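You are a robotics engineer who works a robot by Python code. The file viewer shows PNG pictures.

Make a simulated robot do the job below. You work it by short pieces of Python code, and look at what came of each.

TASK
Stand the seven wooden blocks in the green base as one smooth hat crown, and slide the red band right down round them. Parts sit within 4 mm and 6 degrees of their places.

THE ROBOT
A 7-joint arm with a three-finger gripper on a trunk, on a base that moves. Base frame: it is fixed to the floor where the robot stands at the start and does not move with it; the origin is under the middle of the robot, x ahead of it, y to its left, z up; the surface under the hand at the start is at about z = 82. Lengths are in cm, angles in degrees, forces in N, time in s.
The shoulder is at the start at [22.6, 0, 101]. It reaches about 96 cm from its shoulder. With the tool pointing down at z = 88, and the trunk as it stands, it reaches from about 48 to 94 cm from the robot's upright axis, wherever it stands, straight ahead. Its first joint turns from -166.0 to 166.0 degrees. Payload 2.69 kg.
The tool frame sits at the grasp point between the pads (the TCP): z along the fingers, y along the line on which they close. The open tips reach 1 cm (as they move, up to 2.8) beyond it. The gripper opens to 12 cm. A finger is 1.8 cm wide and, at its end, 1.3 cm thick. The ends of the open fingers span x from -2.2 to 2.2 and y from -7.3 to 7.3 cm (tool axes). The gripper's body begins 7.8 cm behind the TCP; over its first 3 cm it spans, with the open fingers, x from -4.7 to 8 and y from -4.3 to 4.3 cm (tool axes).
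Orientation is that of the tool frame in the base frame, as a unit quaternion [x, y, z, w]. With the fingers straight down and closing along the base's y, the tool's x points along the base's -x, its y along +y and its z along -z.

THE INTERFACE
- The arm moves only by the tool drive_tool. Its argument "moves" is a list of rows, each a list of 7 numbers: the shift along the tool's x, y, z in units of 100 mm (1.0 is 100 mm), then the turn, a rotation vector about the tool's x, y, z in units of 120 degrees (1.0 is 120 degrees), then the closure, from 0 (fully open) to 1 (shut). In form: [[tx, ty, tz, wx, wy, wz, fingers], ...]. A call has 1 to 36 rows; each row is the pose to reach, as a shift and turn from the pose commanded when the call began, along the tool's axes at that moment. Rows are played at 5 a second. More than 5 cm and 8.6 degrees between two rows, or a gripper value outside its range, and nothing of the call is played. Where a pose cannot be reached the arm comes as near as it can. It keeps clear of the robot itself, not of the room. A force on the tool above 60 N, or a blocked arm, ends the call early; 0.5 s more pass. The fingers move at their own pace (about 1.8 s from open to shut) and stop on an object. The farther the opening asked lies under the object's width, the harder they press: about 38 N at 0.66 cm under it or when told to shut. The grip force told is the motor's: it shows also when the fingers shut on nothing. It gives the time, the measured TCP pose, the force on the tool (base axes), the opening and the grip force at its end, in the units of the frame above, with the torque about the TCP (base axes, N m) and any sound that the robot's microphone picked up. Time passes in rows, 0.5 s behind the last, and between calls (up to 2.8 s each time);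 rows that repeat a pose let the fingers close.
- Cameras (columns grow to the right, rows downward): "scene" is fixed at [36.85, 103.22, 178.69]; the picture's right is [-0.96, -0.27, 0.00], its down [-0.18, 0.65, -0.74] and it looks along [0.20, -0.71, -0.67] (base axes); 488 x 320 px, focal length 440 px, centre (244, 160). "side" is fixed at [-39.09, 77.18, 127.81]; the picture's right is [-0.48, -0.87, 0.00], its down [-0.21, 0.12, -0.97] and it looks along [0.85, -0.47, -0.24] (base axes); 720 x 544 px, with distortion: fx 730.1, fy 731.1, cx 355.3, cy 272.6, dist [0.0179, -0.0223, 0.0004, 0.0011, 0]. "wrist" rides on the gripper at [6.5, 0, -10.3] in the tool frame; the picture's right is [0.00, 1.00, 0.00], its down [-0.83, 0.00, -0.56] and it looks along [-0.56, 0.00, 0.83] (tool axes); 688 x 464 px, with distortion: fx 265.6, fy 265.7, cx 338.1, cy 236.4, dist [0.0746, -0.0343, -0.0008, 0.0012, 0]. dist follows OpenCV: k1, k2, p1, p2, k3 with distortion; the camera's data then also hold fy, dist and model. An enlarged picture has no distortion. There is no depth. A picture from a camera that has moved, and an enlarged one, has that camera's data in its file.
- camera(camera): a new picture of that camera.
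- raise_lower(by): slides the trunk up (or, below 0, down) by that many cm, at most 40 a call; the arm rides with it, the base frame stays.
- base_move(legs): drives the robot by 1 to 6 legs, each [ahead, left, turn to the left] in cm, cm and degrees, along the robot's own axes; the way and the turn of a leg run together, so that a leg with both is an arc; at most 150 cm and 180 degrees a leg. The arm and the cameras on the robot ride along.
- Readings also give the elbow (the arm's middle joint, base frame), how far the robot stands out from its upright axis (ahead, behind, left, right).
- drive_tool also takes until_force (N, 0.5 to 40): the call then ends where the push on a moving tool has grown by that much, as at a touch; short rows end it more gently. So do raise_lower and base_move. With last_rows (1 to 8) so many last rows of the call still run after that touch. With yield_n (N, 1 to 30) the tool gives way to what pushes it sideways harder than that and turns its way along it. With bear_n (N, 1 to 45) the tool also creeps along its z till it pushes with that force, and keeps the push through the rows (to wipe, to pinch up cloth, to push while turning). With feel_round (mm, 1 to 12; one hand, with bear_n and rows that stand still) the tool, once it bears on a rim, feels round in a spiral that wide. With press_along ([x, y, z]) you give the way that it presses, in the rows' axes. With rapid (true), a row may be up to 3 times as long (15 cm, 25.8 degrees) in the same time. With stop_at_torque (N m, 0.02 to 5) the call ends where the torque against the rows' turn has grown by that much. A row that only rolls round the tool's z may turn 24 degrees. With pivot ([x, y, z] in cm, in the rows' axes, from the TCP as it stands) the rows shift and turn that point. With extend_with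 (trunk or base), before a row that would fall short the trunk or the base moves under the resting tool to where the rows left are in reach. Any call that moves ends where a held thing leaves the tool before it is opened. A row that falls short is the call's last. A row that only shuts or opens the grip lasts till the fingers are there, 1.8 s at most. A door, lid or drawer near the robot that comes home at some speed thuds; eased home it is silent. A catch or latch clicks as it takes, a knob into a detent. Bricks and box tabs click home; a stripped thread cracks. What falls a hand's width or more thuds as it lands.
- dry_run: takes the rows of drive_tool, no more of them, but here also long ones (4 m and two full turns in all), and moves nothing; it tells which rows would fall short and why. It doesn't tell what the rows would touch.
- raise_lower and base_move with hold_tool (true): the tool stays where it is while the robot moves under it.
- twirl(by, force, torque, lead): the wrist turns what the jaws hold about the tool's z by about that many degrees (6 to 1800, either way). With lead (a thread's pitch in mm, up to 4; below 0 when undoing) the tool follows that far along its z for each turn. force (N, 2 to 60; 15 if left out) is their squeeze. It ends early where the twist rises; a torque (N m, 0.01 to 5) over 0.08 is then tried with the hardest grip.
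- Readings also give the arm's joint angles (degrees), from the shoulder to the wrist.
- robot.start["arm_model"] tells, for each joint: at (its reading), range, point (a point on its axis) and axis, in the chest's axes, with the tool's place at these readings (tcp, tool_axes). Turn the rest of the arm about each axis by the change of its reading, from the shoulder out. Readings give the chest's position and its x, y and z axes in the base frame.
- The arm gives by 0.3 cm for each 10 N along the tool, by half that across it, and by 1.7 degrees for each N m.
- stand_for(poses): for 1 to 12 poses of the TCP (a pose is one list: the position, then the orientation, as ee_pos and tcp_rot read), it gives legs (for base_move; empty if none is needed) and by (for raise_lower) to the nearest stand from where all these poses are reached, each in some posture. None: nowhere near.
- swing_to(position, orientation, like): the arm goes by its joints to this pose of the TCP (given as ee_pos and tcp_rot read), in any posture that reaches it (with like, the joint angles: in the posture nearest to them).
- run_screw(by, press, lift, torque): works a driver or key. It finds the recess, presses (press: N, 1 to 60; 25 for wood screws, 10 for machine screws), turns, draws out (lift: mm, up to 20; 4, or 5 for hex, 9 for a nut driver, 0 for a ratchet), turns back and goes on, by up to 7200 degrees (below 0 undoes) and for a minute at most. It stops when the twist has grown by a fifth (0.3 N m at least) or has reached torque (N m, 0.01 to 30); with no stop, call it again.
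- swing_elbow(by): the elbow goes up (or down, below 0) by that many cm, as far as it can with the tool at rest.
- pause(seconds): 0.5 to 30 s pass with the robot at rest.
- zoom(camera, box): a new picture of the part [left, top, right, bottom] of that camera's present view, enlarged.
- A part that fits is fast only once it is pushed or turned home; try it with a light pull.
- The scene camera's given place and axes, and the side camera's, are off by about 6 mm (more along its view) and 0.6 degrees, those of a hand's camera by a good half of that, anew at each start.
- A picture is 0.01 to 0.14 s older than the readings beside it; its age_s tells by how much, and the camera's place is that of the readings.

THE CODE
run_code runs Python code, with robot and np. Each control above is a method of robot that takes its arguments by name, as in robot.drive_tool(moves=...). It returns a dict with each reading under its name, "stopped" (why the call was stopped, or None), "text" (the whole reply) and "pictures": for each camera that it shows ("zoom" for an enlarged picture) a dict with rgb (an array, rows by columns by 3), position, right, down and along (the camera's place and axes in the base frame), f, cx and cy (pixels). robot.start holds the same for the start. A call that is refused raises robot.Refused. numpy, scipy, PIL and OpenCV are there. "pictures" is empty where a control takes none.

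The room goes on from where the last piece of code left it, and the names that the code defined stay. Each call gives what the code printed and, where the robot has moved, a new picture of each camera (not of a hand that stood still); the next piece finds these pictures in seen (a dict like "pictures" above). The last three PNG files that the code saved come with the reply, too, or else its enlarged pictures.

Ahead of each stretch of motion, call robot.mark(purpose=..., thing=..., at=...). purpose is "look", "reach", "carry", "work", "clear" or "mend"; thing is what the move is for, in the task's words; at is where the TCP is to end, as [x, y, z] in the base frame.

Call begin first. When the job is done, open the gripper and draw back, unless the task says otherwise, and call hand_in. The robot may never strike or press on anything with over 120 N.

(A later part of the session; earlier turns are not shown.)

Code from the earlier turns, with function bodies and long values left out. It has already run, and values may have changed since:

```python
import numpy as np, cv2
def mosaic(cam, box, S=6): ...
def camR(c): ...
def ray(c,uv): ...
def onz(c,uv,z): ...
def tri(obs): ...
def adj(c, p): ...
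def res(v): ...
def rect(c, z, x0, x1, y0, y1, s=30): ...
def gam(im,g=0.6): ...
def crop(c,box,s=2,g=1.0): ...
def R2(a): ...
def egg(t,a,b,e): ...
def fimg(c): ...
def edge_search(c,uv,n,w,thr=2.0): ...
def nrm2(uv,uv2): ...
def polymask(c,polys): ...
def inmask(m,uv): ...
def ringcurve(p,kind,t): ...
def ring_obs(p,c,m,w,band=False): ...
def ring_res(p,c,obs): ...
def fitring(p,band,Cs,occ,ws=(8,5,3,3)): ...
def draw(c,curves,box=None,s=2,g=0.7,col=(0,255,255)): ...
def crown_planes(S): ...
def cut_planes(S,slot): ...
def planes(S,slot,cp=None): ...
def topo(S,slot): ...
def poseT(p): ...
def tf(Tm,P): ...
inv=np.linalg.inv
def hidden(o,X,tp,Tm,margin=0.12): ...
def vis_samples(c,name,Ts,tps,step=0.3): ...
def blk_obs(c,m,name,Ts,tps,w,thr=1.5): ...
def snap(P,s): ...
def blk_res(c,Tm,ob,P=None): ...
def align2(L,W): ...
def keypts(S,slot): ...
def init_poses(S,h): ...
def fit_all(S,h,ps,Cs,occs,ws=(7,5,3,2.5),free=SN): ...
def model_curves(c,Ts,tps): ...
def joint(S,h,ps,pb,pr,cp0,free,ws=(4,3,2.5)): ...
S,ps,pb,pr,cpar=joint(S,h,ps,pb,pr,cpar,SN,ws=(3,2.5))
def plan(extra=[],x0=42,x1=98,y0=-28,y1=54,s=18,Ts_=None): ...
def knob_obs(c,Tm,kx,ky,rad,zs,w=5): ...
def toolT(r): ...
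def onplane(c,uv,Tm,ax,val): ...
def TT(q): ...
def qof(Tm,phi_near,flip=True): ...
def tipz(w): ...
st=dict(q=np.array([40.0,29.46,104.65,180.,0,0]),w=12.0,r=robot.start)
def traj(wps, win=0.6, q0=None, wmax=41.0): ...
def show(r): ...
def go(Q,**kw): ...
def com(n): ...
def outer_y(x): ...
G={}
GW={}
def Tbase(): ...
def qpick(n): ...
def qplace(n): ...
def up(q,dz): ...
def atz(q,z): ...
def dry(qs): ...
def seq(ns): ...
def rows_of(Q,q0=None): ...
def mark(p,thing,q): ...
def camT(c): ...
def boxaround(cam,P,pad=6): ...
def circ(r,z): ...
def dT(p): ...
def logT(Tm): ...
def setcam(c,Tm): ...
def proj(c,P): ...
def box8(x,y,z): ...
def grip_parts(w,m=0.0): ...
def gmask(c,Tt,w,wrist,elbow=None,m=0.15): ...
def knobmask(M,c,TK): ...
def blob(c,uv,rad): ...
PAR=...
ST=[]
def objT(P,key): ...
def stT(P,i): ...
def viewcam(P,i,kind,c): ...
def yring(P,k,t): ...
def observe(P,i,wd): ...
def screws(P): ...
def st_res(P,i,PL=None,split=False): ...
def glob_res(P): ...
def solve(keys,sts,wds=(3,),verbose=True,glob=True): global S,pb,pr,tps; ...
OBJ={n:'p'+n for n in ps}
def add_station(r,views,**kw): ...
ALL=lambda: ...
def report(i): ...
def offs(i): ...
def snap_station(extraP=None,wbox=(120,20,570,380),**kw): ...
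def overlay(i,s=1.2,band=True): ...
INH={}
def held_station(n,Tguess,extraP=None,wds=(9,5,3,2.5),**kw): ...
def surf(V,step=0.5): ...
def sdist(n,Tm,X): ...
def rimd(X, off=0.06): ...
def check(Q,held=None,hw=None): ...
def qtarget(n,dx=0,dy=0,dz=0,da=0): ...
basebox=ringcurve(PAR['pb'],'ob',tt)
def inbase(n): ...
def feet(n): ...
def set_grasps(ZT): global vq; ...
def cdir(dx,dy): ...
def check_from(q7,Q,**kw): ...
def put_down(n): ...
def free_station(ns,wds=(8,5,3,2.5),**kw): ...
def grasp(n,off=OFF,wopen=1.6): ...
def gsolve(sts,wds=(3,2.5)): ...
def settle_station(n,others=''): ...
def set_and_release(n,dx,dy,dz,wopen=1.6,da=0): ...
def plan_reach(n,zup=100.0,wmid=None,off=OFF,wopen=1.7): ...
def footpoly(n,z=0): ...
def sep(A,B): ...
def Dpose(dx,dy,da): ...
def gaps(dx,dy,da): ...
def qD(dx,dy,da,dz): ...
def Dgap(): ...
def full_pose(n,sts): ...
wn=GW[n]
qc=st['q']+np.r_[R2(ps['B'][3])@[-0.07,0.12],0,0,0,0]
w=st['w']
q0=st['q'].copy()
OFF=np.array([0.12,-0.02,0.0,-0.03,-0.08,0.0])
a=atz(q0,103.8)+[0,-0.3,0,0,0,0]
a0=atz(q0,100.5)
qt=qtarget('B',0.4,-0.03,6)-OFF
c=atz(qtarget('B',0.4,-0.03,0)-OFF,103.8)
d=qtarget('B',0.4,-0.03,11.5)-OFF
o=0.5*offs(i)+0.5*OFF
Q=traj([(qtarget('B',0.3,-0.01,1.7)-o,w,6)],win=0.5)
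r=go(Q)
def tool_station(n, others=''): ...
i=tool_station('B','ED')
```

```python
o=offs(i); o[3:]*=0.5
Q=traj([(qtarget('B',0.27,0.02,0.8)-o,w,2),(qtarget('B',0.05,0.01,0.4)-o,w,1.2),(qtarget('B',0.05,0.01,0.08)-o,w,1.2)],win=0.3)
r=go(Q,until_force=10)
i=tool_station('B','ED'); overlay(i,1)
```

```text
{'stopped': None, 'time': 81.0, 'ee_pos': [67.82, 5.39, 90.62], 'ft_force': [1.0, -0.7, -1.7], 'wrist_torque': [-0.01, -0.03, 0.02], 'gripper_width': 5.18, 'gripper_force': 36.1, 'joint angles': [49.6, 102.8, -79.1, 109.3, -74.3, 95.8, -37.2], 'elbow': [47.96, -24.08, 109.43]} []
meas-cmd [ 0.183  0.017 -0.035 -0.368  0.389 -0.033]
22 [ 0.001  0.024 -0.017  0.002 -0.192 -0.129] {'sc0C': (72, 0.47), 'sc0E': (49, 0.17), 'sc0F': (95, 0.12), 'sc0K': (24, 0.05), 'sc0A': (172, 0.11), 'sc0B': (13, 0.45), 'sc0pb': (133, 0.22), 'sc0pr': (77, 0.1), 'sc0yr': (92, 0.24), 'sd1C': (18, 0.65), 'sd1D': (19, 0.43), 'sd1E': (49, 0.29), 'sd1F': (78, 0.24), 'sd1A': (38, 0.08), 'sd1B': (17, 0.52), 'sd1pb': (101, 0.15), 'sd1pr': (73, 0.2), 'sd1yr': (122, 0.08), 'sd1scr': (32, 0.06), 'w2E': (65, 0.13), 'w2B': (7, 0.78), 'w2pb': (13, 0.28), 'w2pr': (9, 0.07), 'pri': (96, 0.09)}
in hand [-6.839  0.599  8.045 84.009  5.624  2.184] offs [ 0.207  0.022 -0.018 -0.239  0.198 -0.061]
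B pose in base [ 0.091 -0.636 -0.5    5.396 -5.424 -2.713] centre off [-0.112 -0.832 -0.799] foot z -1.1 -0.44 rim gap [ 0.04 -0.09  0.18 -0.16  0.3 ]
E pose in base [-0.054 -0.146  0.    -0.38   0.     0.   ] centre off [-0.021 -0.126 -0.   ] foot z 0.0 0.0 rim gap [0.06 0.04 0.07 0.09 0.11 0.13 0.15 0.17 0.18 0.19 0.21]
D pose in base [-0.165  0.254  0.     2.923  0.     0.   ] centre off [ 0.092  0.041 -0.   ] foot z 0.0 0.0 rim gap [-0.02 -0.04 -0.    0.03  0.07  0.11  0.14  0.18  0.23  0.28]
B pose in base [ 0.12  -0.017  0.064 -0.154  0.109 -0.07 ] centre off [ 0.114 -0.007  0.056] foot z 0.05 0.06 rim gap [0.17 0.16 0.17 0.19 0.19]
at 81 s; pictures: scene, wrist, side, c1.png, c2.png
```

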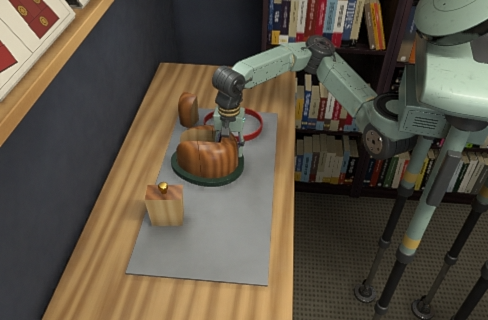

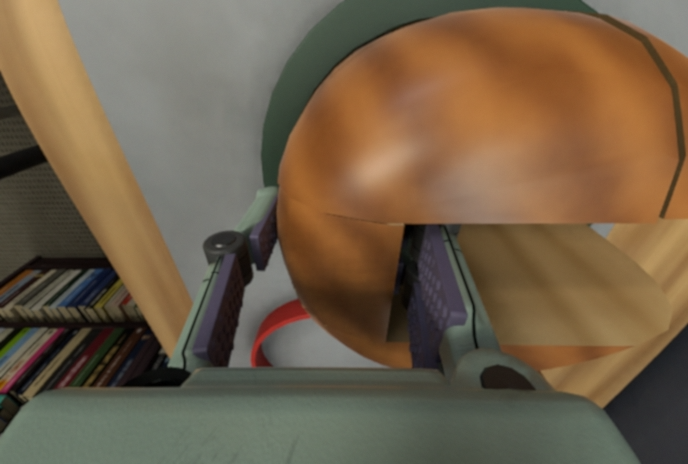

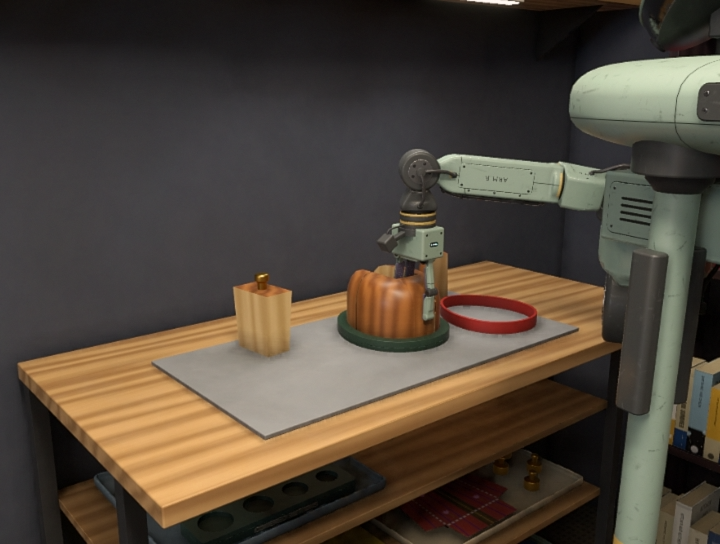

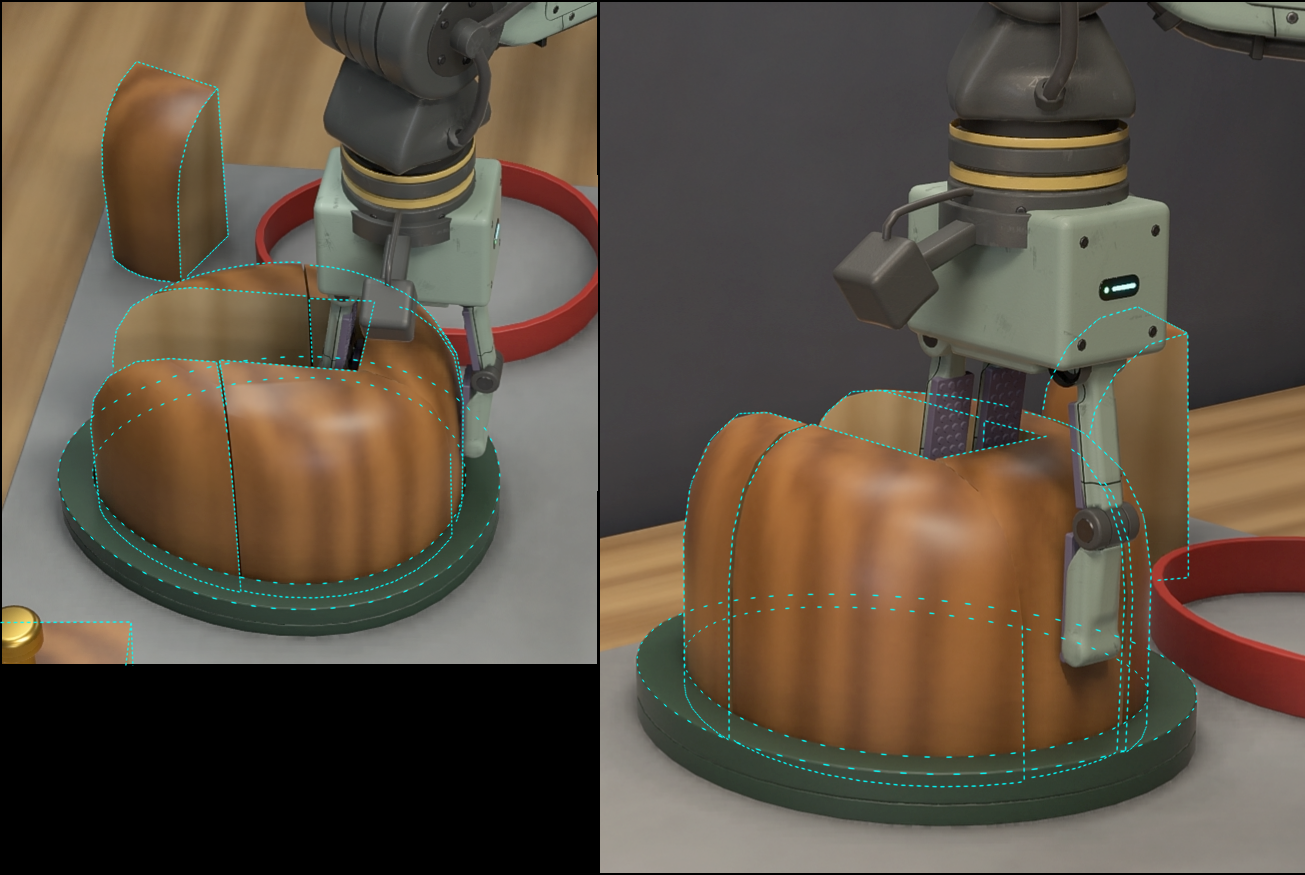

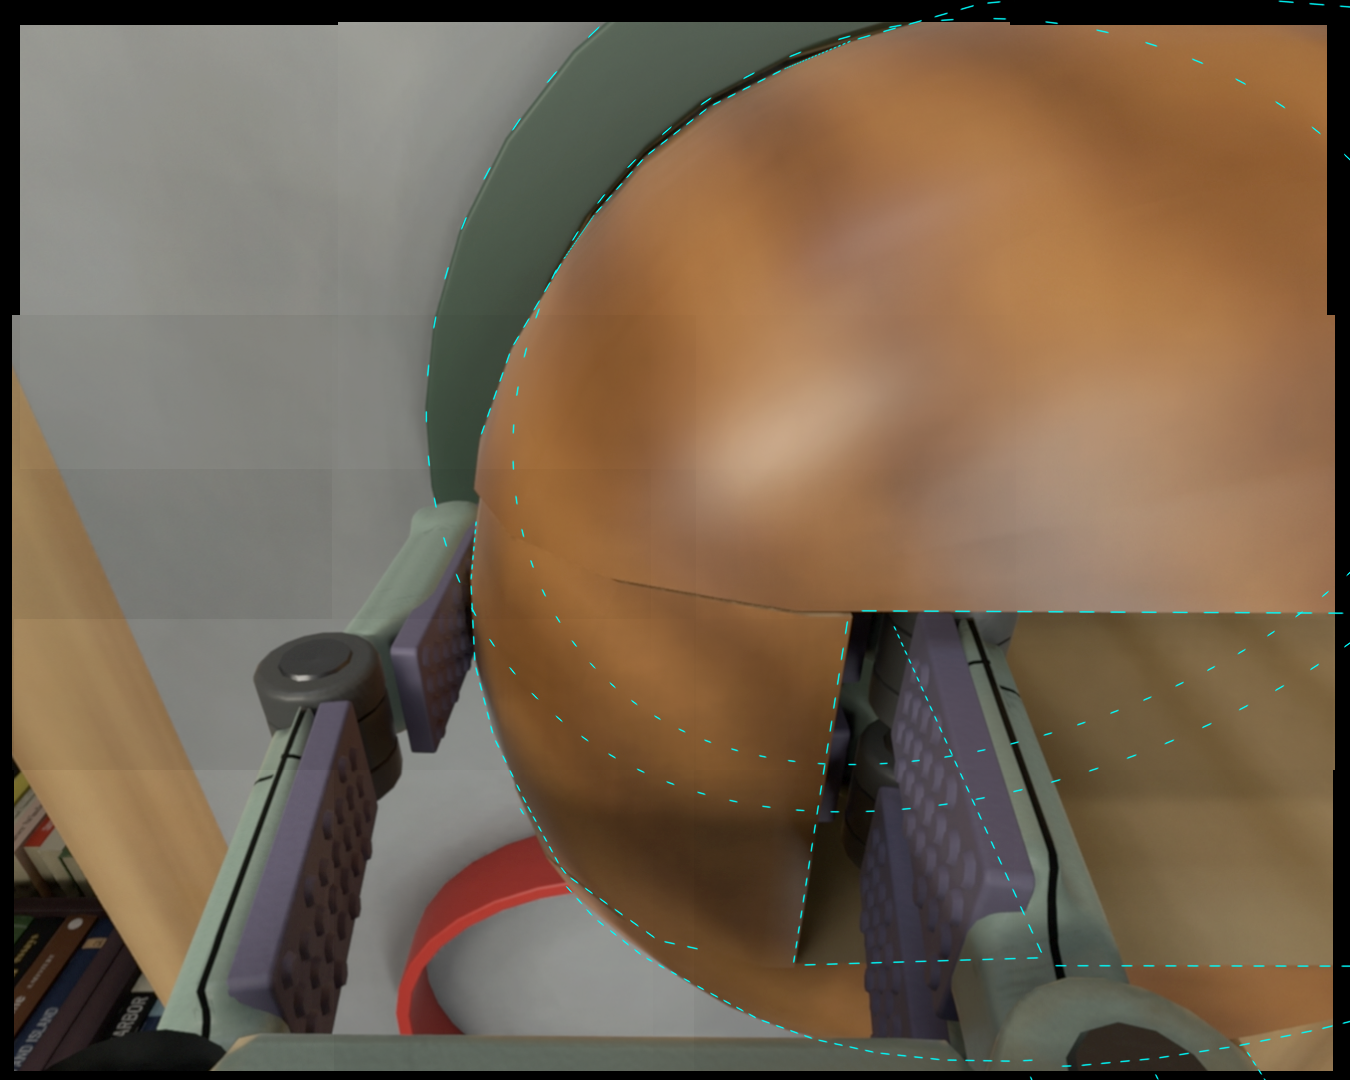

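```python
PAR[OBJ['D']]=PAR[ST[18]['obj']['D']].copy()
r=set_and_release('B',-0.1,0.0,-0.07,wopen=1.5)
PAR[OBJ['B']][:2]+=cdir(-0.08,0)[:2]; put_down('B')
n='A'; qg=qpick(n); qc=qg-np.array([0.12,0.0,0.0,0,0,0]); wn=GW[n]
a=atz(st['q'],100.5); a[4:]=0
Q=traj([(a,st['w'],10),(atz(qc,100.0)+[-1,0.8,0,4,0,0],wn+2.6,22),(atz(qc,96.5),wn+2.6,10),(qc,wn+1.6,9)],win=0.5); m=check(Q); assert m>0.15
for k in range(3,12,3): check_from(Q[k-1],Q[k:k+3])
t=robot.dry_run(moves=rows_of(Q))['text']; print(t); assert t.startswith('every')
mark('reach','A',qg); r=go(Q)
i=free_station('',wds=(6,4,2.5)); overlay(i,1)
print('tool in block',qof(inv(poseT(ps['A']))@stT(PAR,i),-90),G['A'])
```

```text
{'stopped': None, 'time': 82.7, 'ee_pos': [67.63, 5.32, 90.74], 'ft_force': [0.2, -0.3, -0.4], 'wrist_torque': [0.02, 0.0, -0.05], 'gripper_width': 6.59, 'gripper_force': 0.1, 'joint angles': [50.0, 102.7, -79.0, 110.0, -74.4, 95.7, -37.0], 'elbow': [47.71, -24.73, 109.78]} [('mean force', [0.68, -0.2, -0.12])]
meas-cmd [ 0.092 -0.037  0.155 -0.206  0.401 -0.195]
27 rows; max step 1.95 7.98 {('grip', 'C'): (0.47, 0.5), ('grip', 'D'): (0.43, 0.5), ('grip', 'E'): (0.25, 0.5), ('grip', 'B'): (0.54, 0.5), ('grip', 'A'): (0.67, 27.0)}
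3 rows; max step 1.95 1.38 {('grip', 'C'): (1.07, 0.5), ('grip', 'D'): (0.58, 0.5), ('grip', 'E'): (0.41, 0.5), ('grip', 'B'): (0.74, 0.5)}
3 rows; max step 1.93 7.98 {}
3 rows; max step 1.93 7.98 {}
every row is in reach
{'stopped': None, 'time': 88.6, 'ee_pos': [88.53, -12.35, 89.44], 'ft_force': [-0.1, 0.0, -0.5], 'wrist_torque': [-0.02, -0.04, -0.01], 'gripper_width': 7.33, 'gripper_force': 0.1, 'joint angles': [35.9, 104.4, -96.7, 50.2, -74.8, 94.4, 26.8], 'elbow': [52.82, -17.88, 109.78]} []
meas-cmd [ 0.163  0.013 -0.206 -0.098 -0.101  0.127]
23 [ 0.048  0.109 -0.153 -0.047 -0.08   0.155] {'sc0C': (97, 0.27), 'sc0D': (71, 0.25), 'sc0E': (36, 0.11), 'sc0F': (94, 0.13), 'sc0K': (27, 0.05), 'sc0A': (81, 0.1), 'sc0B': (38, 0.99), 'sc0pb': (138, 0.23), 'sc0pr': (109, 0.11), 'sc0yr': (90, 0.18), 'sc0scr': (32, 0.15), 'sd1C': (44, 0.47), 'sd1D': (41, 0.88), 'sd1E': (37, 0.26), 'sd1F': (81, 0.13), 'sd1A': (57, 0.38), 'sd1B': (8, 0.63), 'sd1pb': (100, 0.17), 'sd1pr': (90, 0.17), 'sd1yr': (123, 0.09), 'sd1scr': (32, 0.22), 'w2A': (115, 0.15), 'w2pb': (16, 0.19), 'pri': (96, 0.23)}
offs [ 0.186 -0.103 -0.053 -0.253 -0.129  0.215]
tool in block [  6.981  -0.087   6.942 -90.253   0.182   0.173] [  7.067   0.      6.995 -90.      0.      0.   ]
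at 89 s; pictures: scene, wrist, side, c1.png, c2.png
```

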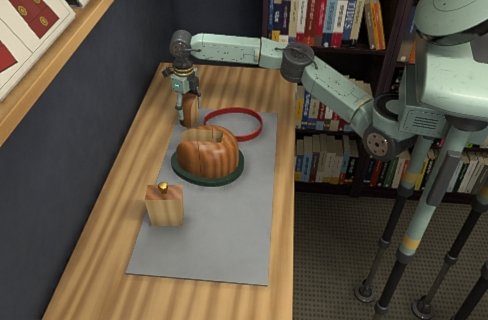

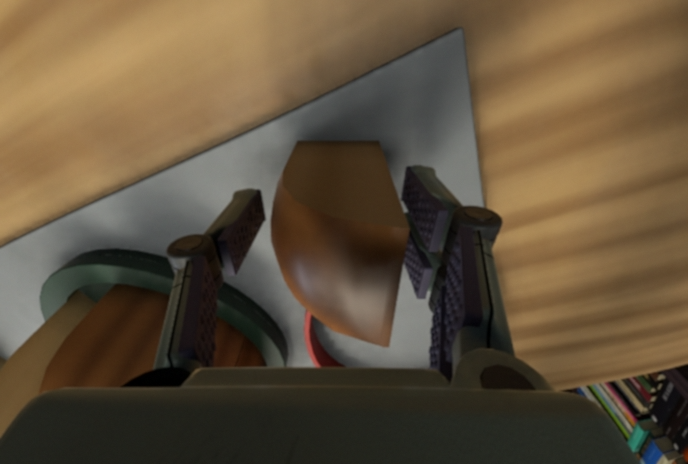

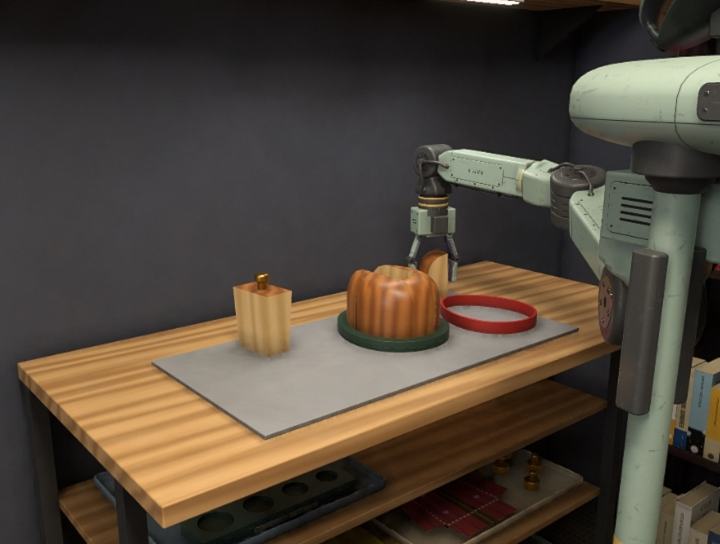

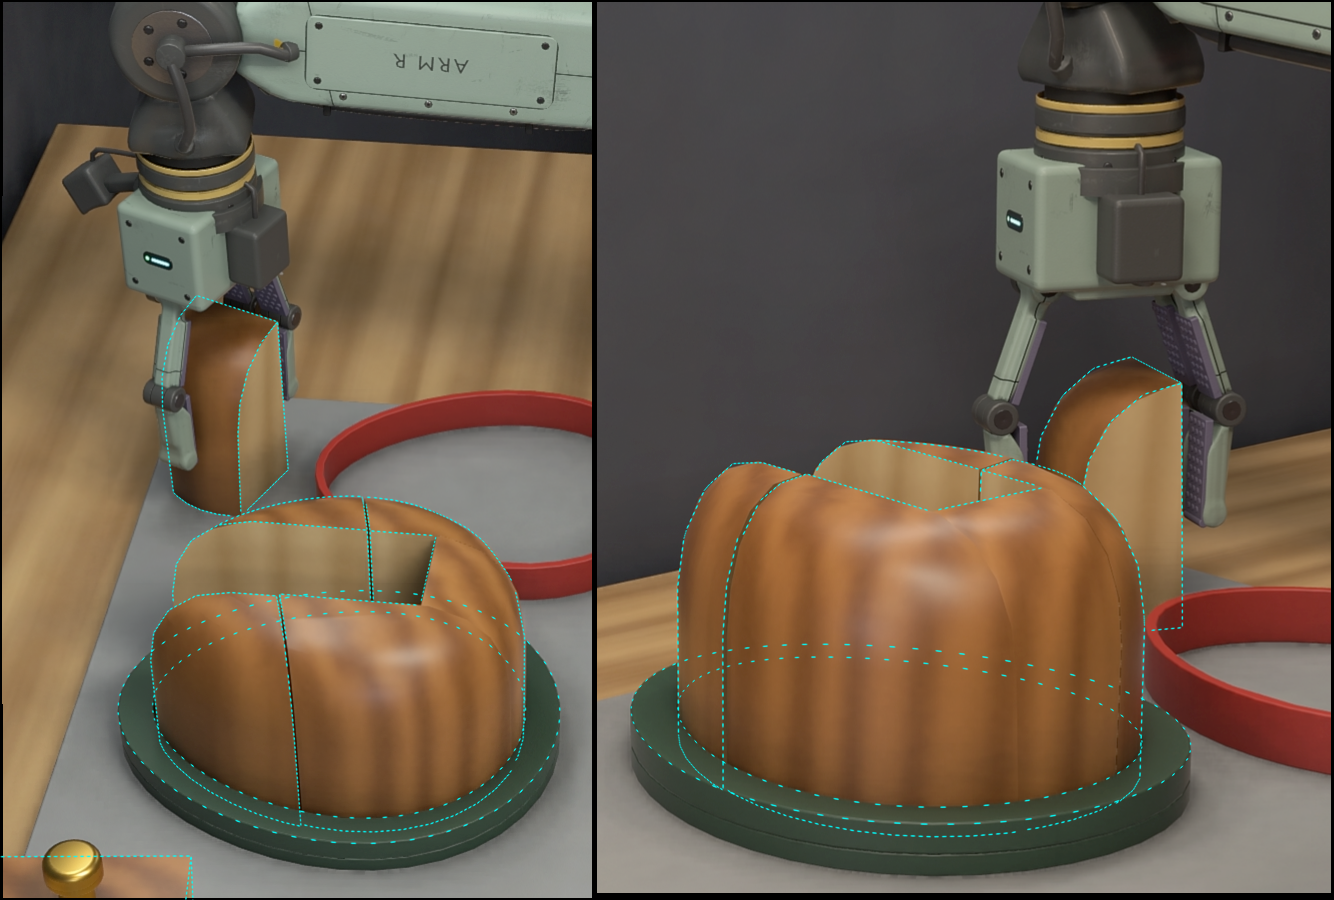

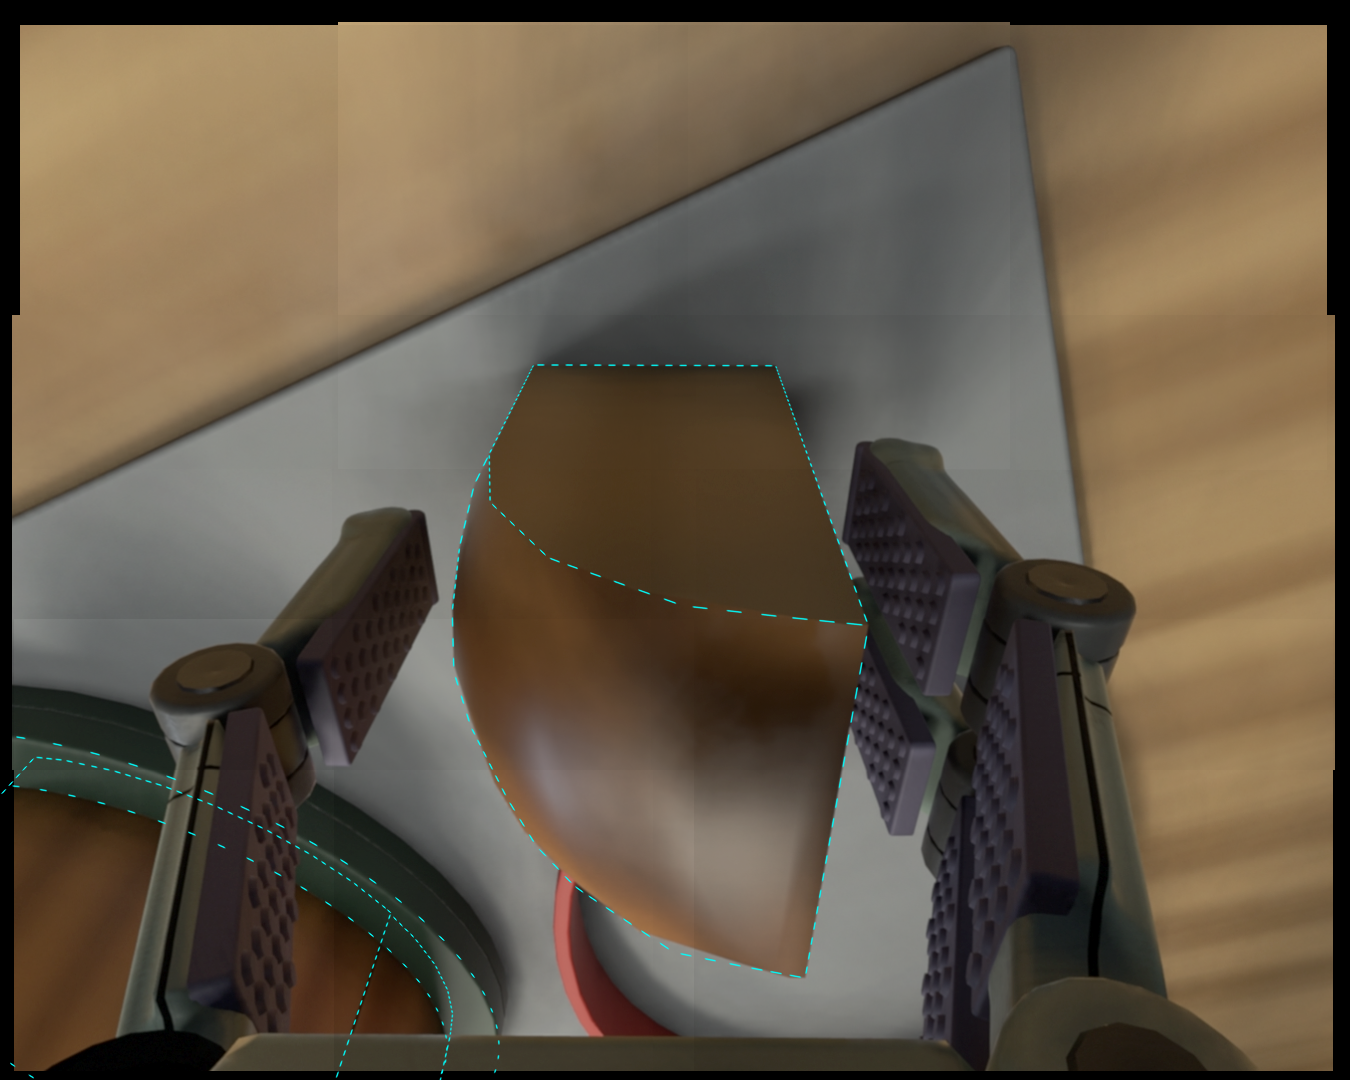

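```python
qc=st['q']+np.r_[R2(ps['A'][3])@[0.06,0.04],0,0,0,0]
r=go(np.array([np.r_[qc,x] for x in (wn+0.9,wn+0.3,wn-0.4,wn-1.1,wn-1.1)]))
i=held_station('A',poseT(ps['A']),wds=(6,4,2.5)); assert abs(r['gripper_width']-wn)<0.3
w=st['w']; q0=st['q'].copy(); OFF=np.array([0.13,-0.03,0.0,-0.03,-0.05,0.0])
a0=up(q0,9)+[-1.5,1,0,-8,0,0]; a=atz(q0,103.6)+[-3.5,5,0,-28,0,0]
c=atz(qtarget('A',-0.4,0,0)-OFF,103.6); d=qtarget('A',-0.4,0,11.5)-OFF
Q=traj([(up(q0,2),w,9),(a0,w,18),(a,w,18),(c+[0,-0.8,0,3,0,0],w,18),(d,w,4)],win=0.5); m=check(Q,'A'); assert m>0.3
assert check(Q[:-4],'A')>1.5
t=robot.dry_run(moves=rows_of(Q))['text']; print(t); assert t.startswith('every')
mark('carry','A',qtarget('A')); r=go(Q)
i=settle_station('A'); overlay(i,1)
```

```text
{'stopped': None, 'time': 90.3, 'ee_pos': [88.34, -12.31, 89.63], 'ft_force': [-0.6, 0.4, 0.1], 'wrist_torque': [0.03, -0.02, 0.01], 'gripper_width': 5.55, 'gripper_force': 36.2, 'joint angles': [36.0, 104.4, -96.6, 50.4, -74.8, 94.4, 27.0], 'elbow': [52.82, -17.88, 109.78]} [('mean force', [0.13, -0.02, -0.25])]
meas-cmd [-0.001 -0.014 -0.016 -0.212 -0.088  0.241]
24 [ 0.204  0.042  0.045 -0.024  0.046  0.055] {'sc0C': (96, 0.26), 'sc0D': (29, 0.12), 'sc0E': (24, 0.11), 'sc0F': (27, 0.32), 'sc0A': (27, 0.11), 'sc0pr': (35, 0.1), 'sc0yr': (90, 0.21), 'sc0scr': (32, 0.04), 'sd1C': (33, 0.4), 'sd1D': (41, 0.53), 'sd1E': (8, 0.1), 'sd1A': (38, 0.42), 'sd1B': (10, 0.6), 'sd1pr': (58, 0.13), 'sd1yr': (123, 0.1), 'sd1scr': (32, 0.25), 'w2A': (49, 0.31), 'w2pb': (20, 0.21), 'pri': (96, 0.13)}
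block [ 86.948 -19.295  82.647  77.432  -0.28    0.089] tool in block [  7.042  -0.039   6.974 -90.343   0.144  -0.13 ] planned [  7.067   0.      6.995 -90.      0.      0.   ]
15 rows; max step 3.22 8.15 {('held', 'C'): (0.55, 15.0), ('held', 'E'): (1.1, 13.0), ('held', 'F'): (0.48, 15.0)}
11 rows; max step 3.22 8.15 {('held', 'C'): (2.04, 11.0)}
every row is in reach
{'stopped': None, 'time': 93.8, 'ee_pos': [81.37, 7.54, 101.84], 'ft_force': [0.0, -0.5, -0.9], 'wrist_torque': [0.02, -0.02, -0.03], 'gripper_width': 5.55, 'gripper_force': 35.6, 'joint angles': [29.5, 116.5, -89.0, 67.1, -65.6, 100.5, 120.7], 'elbow': [52.42, -12.79, 117.21]} []
meas-cmd [ 0.04  -0.057 -0.092  0.236 -0.025 -0.205]
25 [ 0.157 -0.022 -0.01  -0.051 -0.025  0.124] {'sc0C': (64, 0.17), 'sc0D': (71, 0.2), 'sc0E': (36, 0.19), 'sc0F': (94, 0.12), 'sc0K': (42, 0.08), 'sc0A': (127, 0.24), 'sc0B': (40, 1.0), 'sc0pb': (137, 0.21), 'sc0pr': (109, 0.11), 'sc0yr': (89, 0.34), 'sd1C': (43, 0.47), 'sd1D': (67, 0.37), 'sd1E': (37, 0.17), 'sd1F': (76, 0.26), 'sd1A': (100, 0.11), 'sd1B': (17, 0.64), 'sd1pb': (102, 0.17), 'sd1pr': (48, 0.15), 'sd1yr': (122, 0.18), 'sd1scr': (32, 0.07), 'w2C': (103, 0.36), 'w2D': (56, 0.51), 'w2E': (25, 0.19), 'w2K': (6, 0.52), 'w2A': (76, 0.26), 'w2B': (42, 0.51), 'w2pb': (16, 0.28), 'pri': (96, 0.09)}
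in hand [  7.061  -0.036   6.949 -90.538   0.166   0.113] offs [ 0.088 -0.208 -0.082  0.113 -0.009 -0.15 ]
A pose in base [-0.442 -0.214 11.393  0.336 -0.006 -0.399] centre off [-0.478 -0.173 11.441] foot z 11.42 11.46 rim gap [0.36 0.54 0.36 0.52 0.43 0.52 0.49]
at 94 s; pictures: scene, wrist, side, c1.png, c2.png
```

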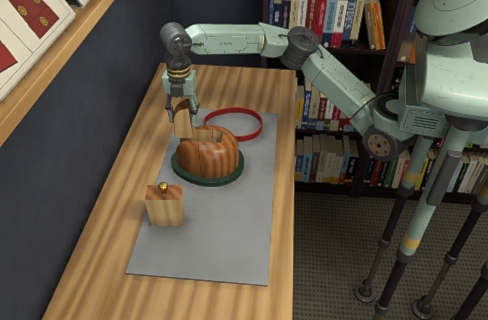

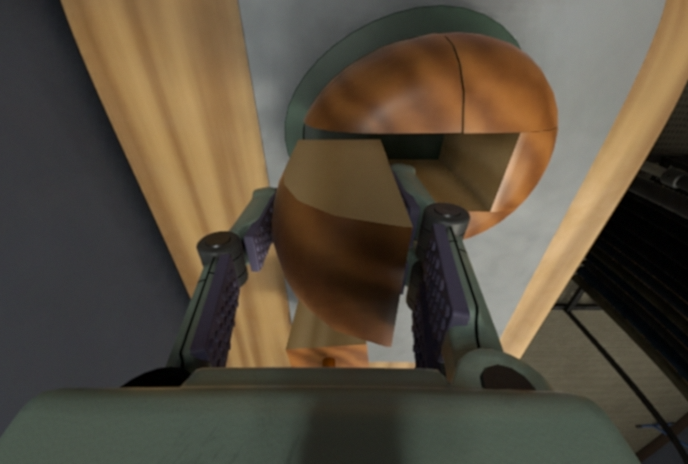

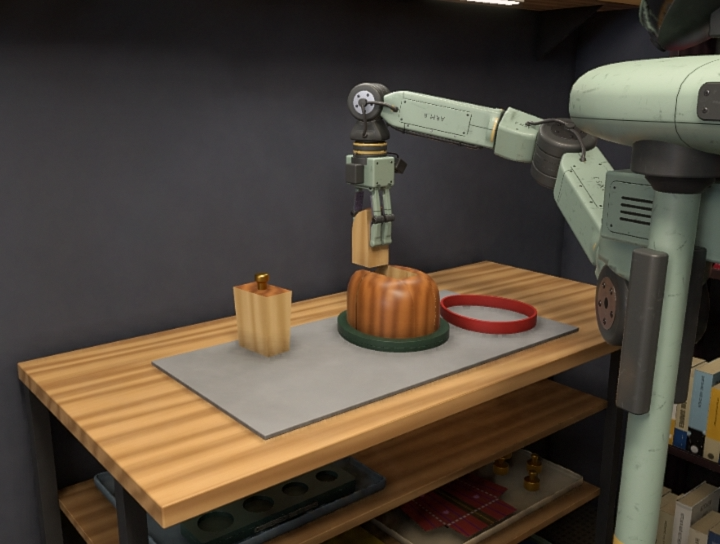

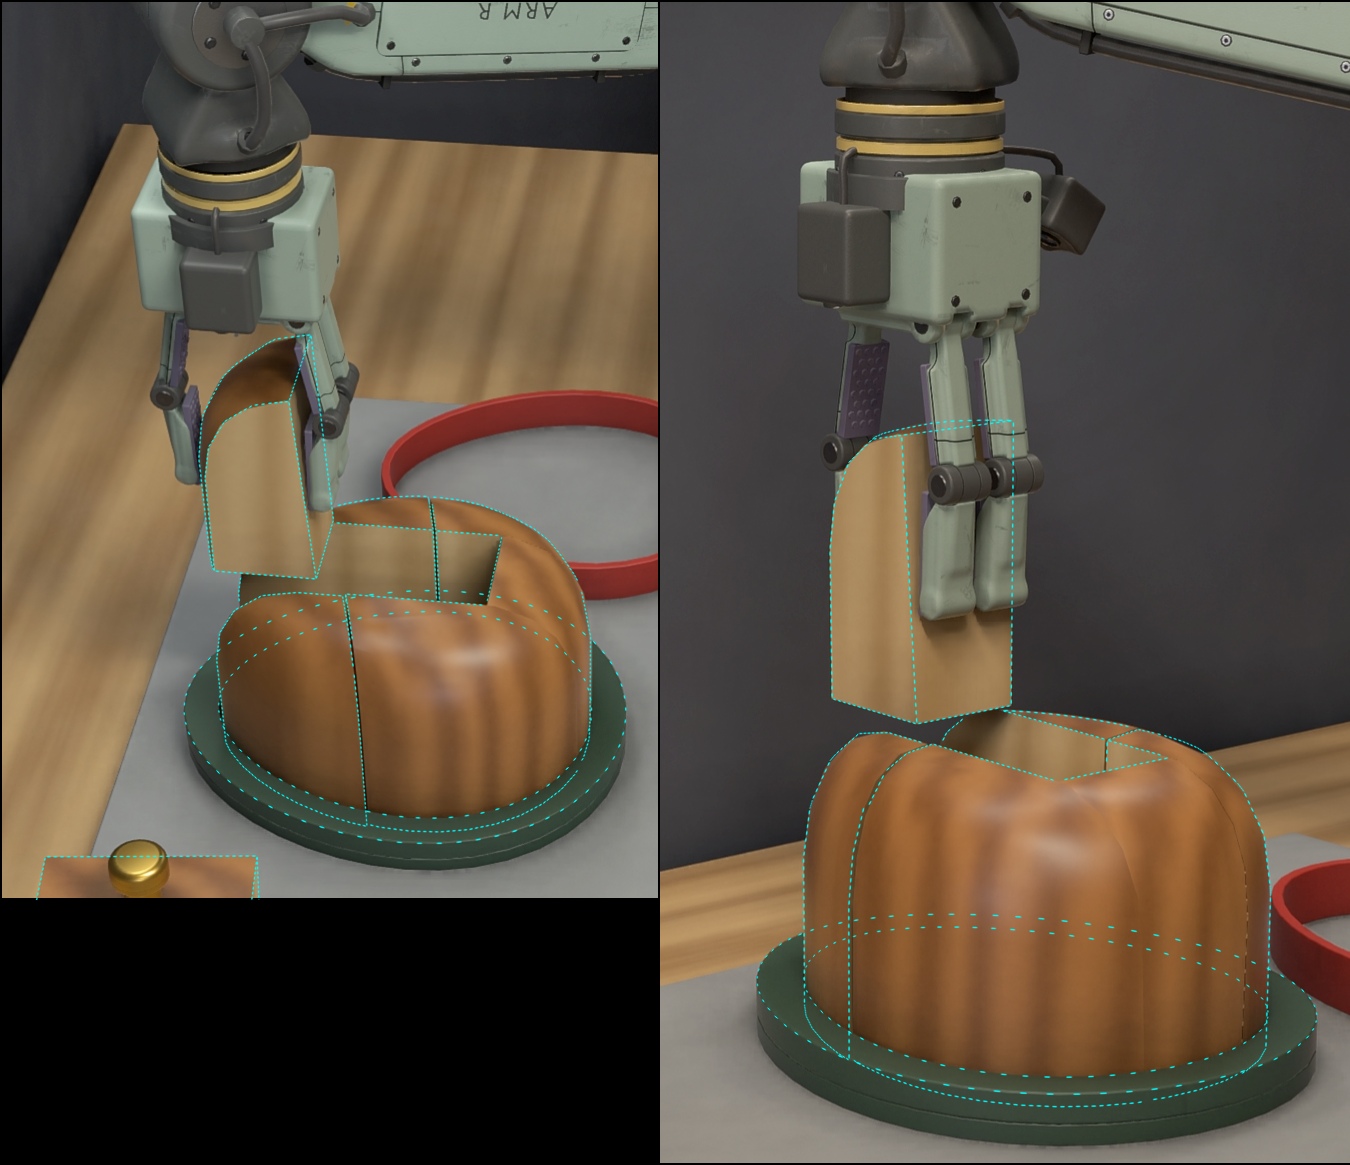

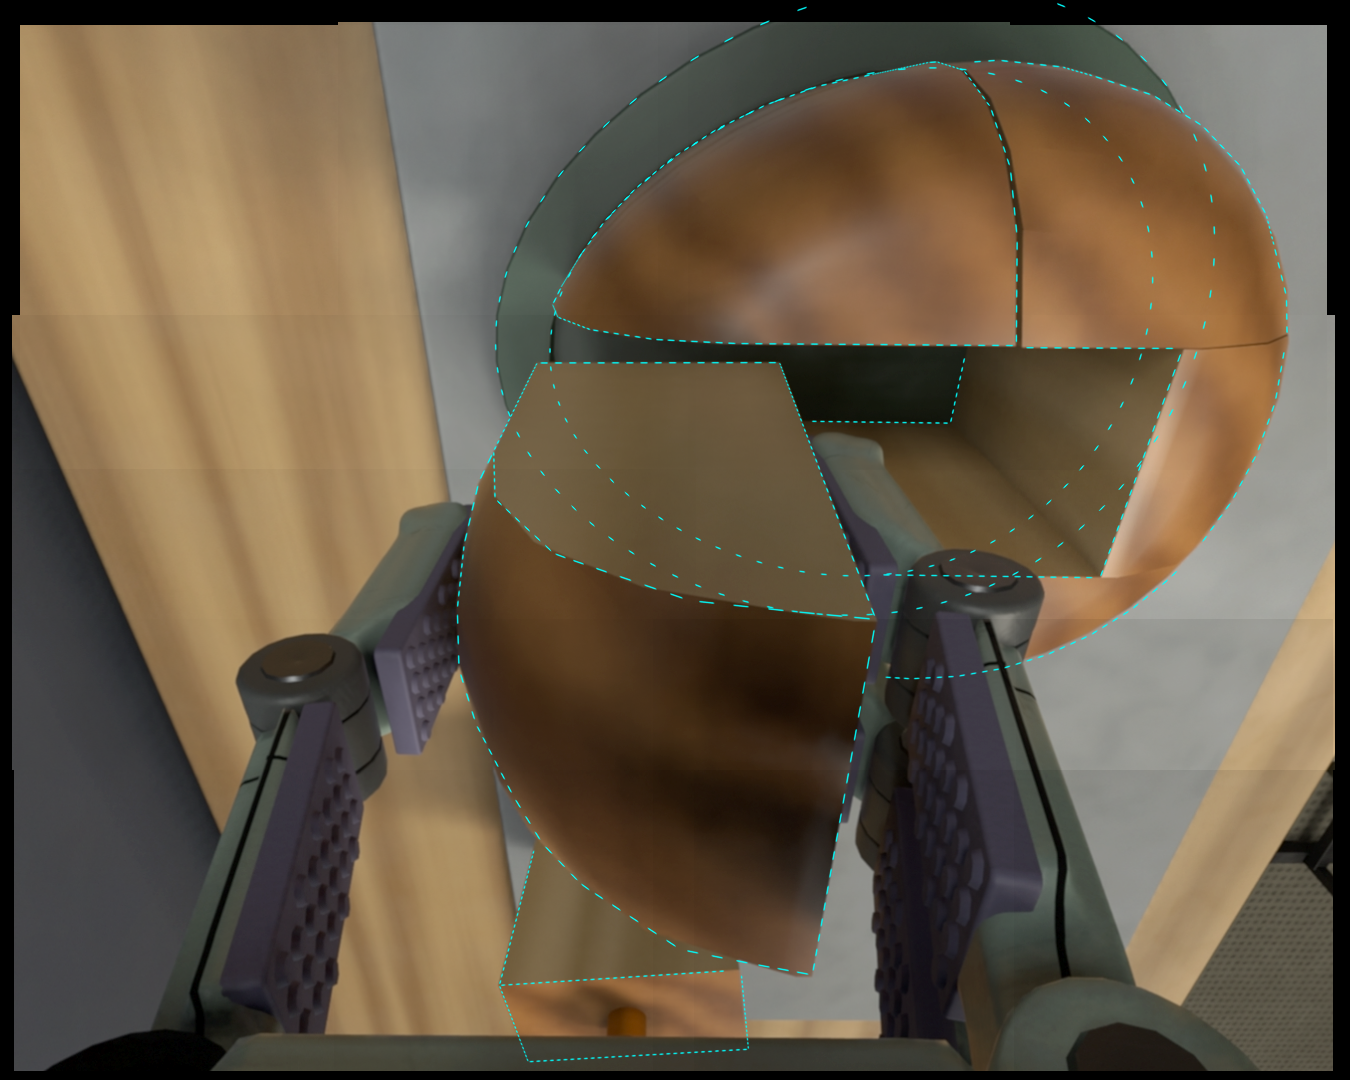

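```python
def tool_station(n):
    i=len(ST); OBJ[n]='h%d'%i; PAR[OBJ[n]]=qof(toolT(st['r'])@inv(INH[n]),0,flip=False); snap_station(np.vstack([basebox,basebox+[0,0,12]]))
    for wd in (9,6,4,3,2.5,2.5):
        solve(['t%d'%i],[i],(wd,),glob=False,verbose=False); PAR[OBJ[n]]=qof(stT(PAR,i)@inv(INH[n]),0,flip=False)
    report(i); feet(n); print('offs',offs(i)); return i
o=0.5*offs(i)+0.5*OFF
Q=traj([(qtarget('A',-0.3,0.02,1.7)-o,w,6)],win=0.5); check(Q,'A')
r=go(Q)
i=tool_station('A'); overlay(i,1)
```

```text
11 rows; max step 1.16 0.03 {('held', 'C'): (0.31, 11.0), ('held', 'E'): (1.13, 1.0), ('held', 'F'): (-0.0, 11.0), ('grip', 'C'): (0.62, 10.5), ('grip', 'E'): (0.15, 11.0), ('grip', 'F'): (0.31, 11.0), ('held', 'rim'): (0.59, 11.0)}
{'stopped': None, 'time': 96.2, 'ee_pos': [81.52, 7.8, 92.21], 'ft_force': [0.9, -0.6, -1.6], 'wrist_torque': [-0.01, -0.02, -0.02], 'gripper_width': 5.55, 'gripper_force': 36.8, 'joint angles': [31.8, 110.2, -93.3, 75.8, -69.5, 91.7, 124.7], 'elbow': [53.08, -14.92, 113.81]} []
meas-cmd [ 0.055  0.072  0.061  0.179  0.222 -0.101]
26 [0.085 0.002 0.083 0.019 0.131 0.067] {'sc0C': (48, 0.1), 'sc0D': (72, 0.23), 'sc0E': (20, 0.1), 'sc0F': (47, 0.06), 'sc0K': (41, 0.12), 'sc0A': (37, 0.56), 'sc0B': (38, 0.97), 'sc0pb': (138, 0.21), 'sc0pr': (109, 0.08), 'sc0yr': (89, 0.41), 'sd1C': (24, 0.66), 'sd1D': (68, 0.41), 'sd1E': (7, 0.1), 'sd1F': (55, 0.17), 'sd1A': (9, 0.46), 'sd1B': (16, 0.59), 'sd1pb': (101, 0.16), 'sd1pr': (48, 0.17), 'sd1yr': (118, 0.1), 'sd1scr': (32, 0.09), 'w2C': (61, 0.28), 'w2E': (5, 0.41), 'w2A': (25, 0.65), 'w2pb': (11, 0.34), 'pri': (96, 0.17)}
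A pose in base [-0.314  0.139  1.708  0.07   0.114 -0.085] centre off [-0.322  0.137  1.718] foot z 1.71 1.73 rim gap [0.41 0.27 0.39 0.26 0.38 0.31 0.36]
offs [ 0.066 -0.011 -0.023  0.111  0.096 -0.14 ]
at 96 s; pictures: scene, wrist, side, c1.png, c2.png
```

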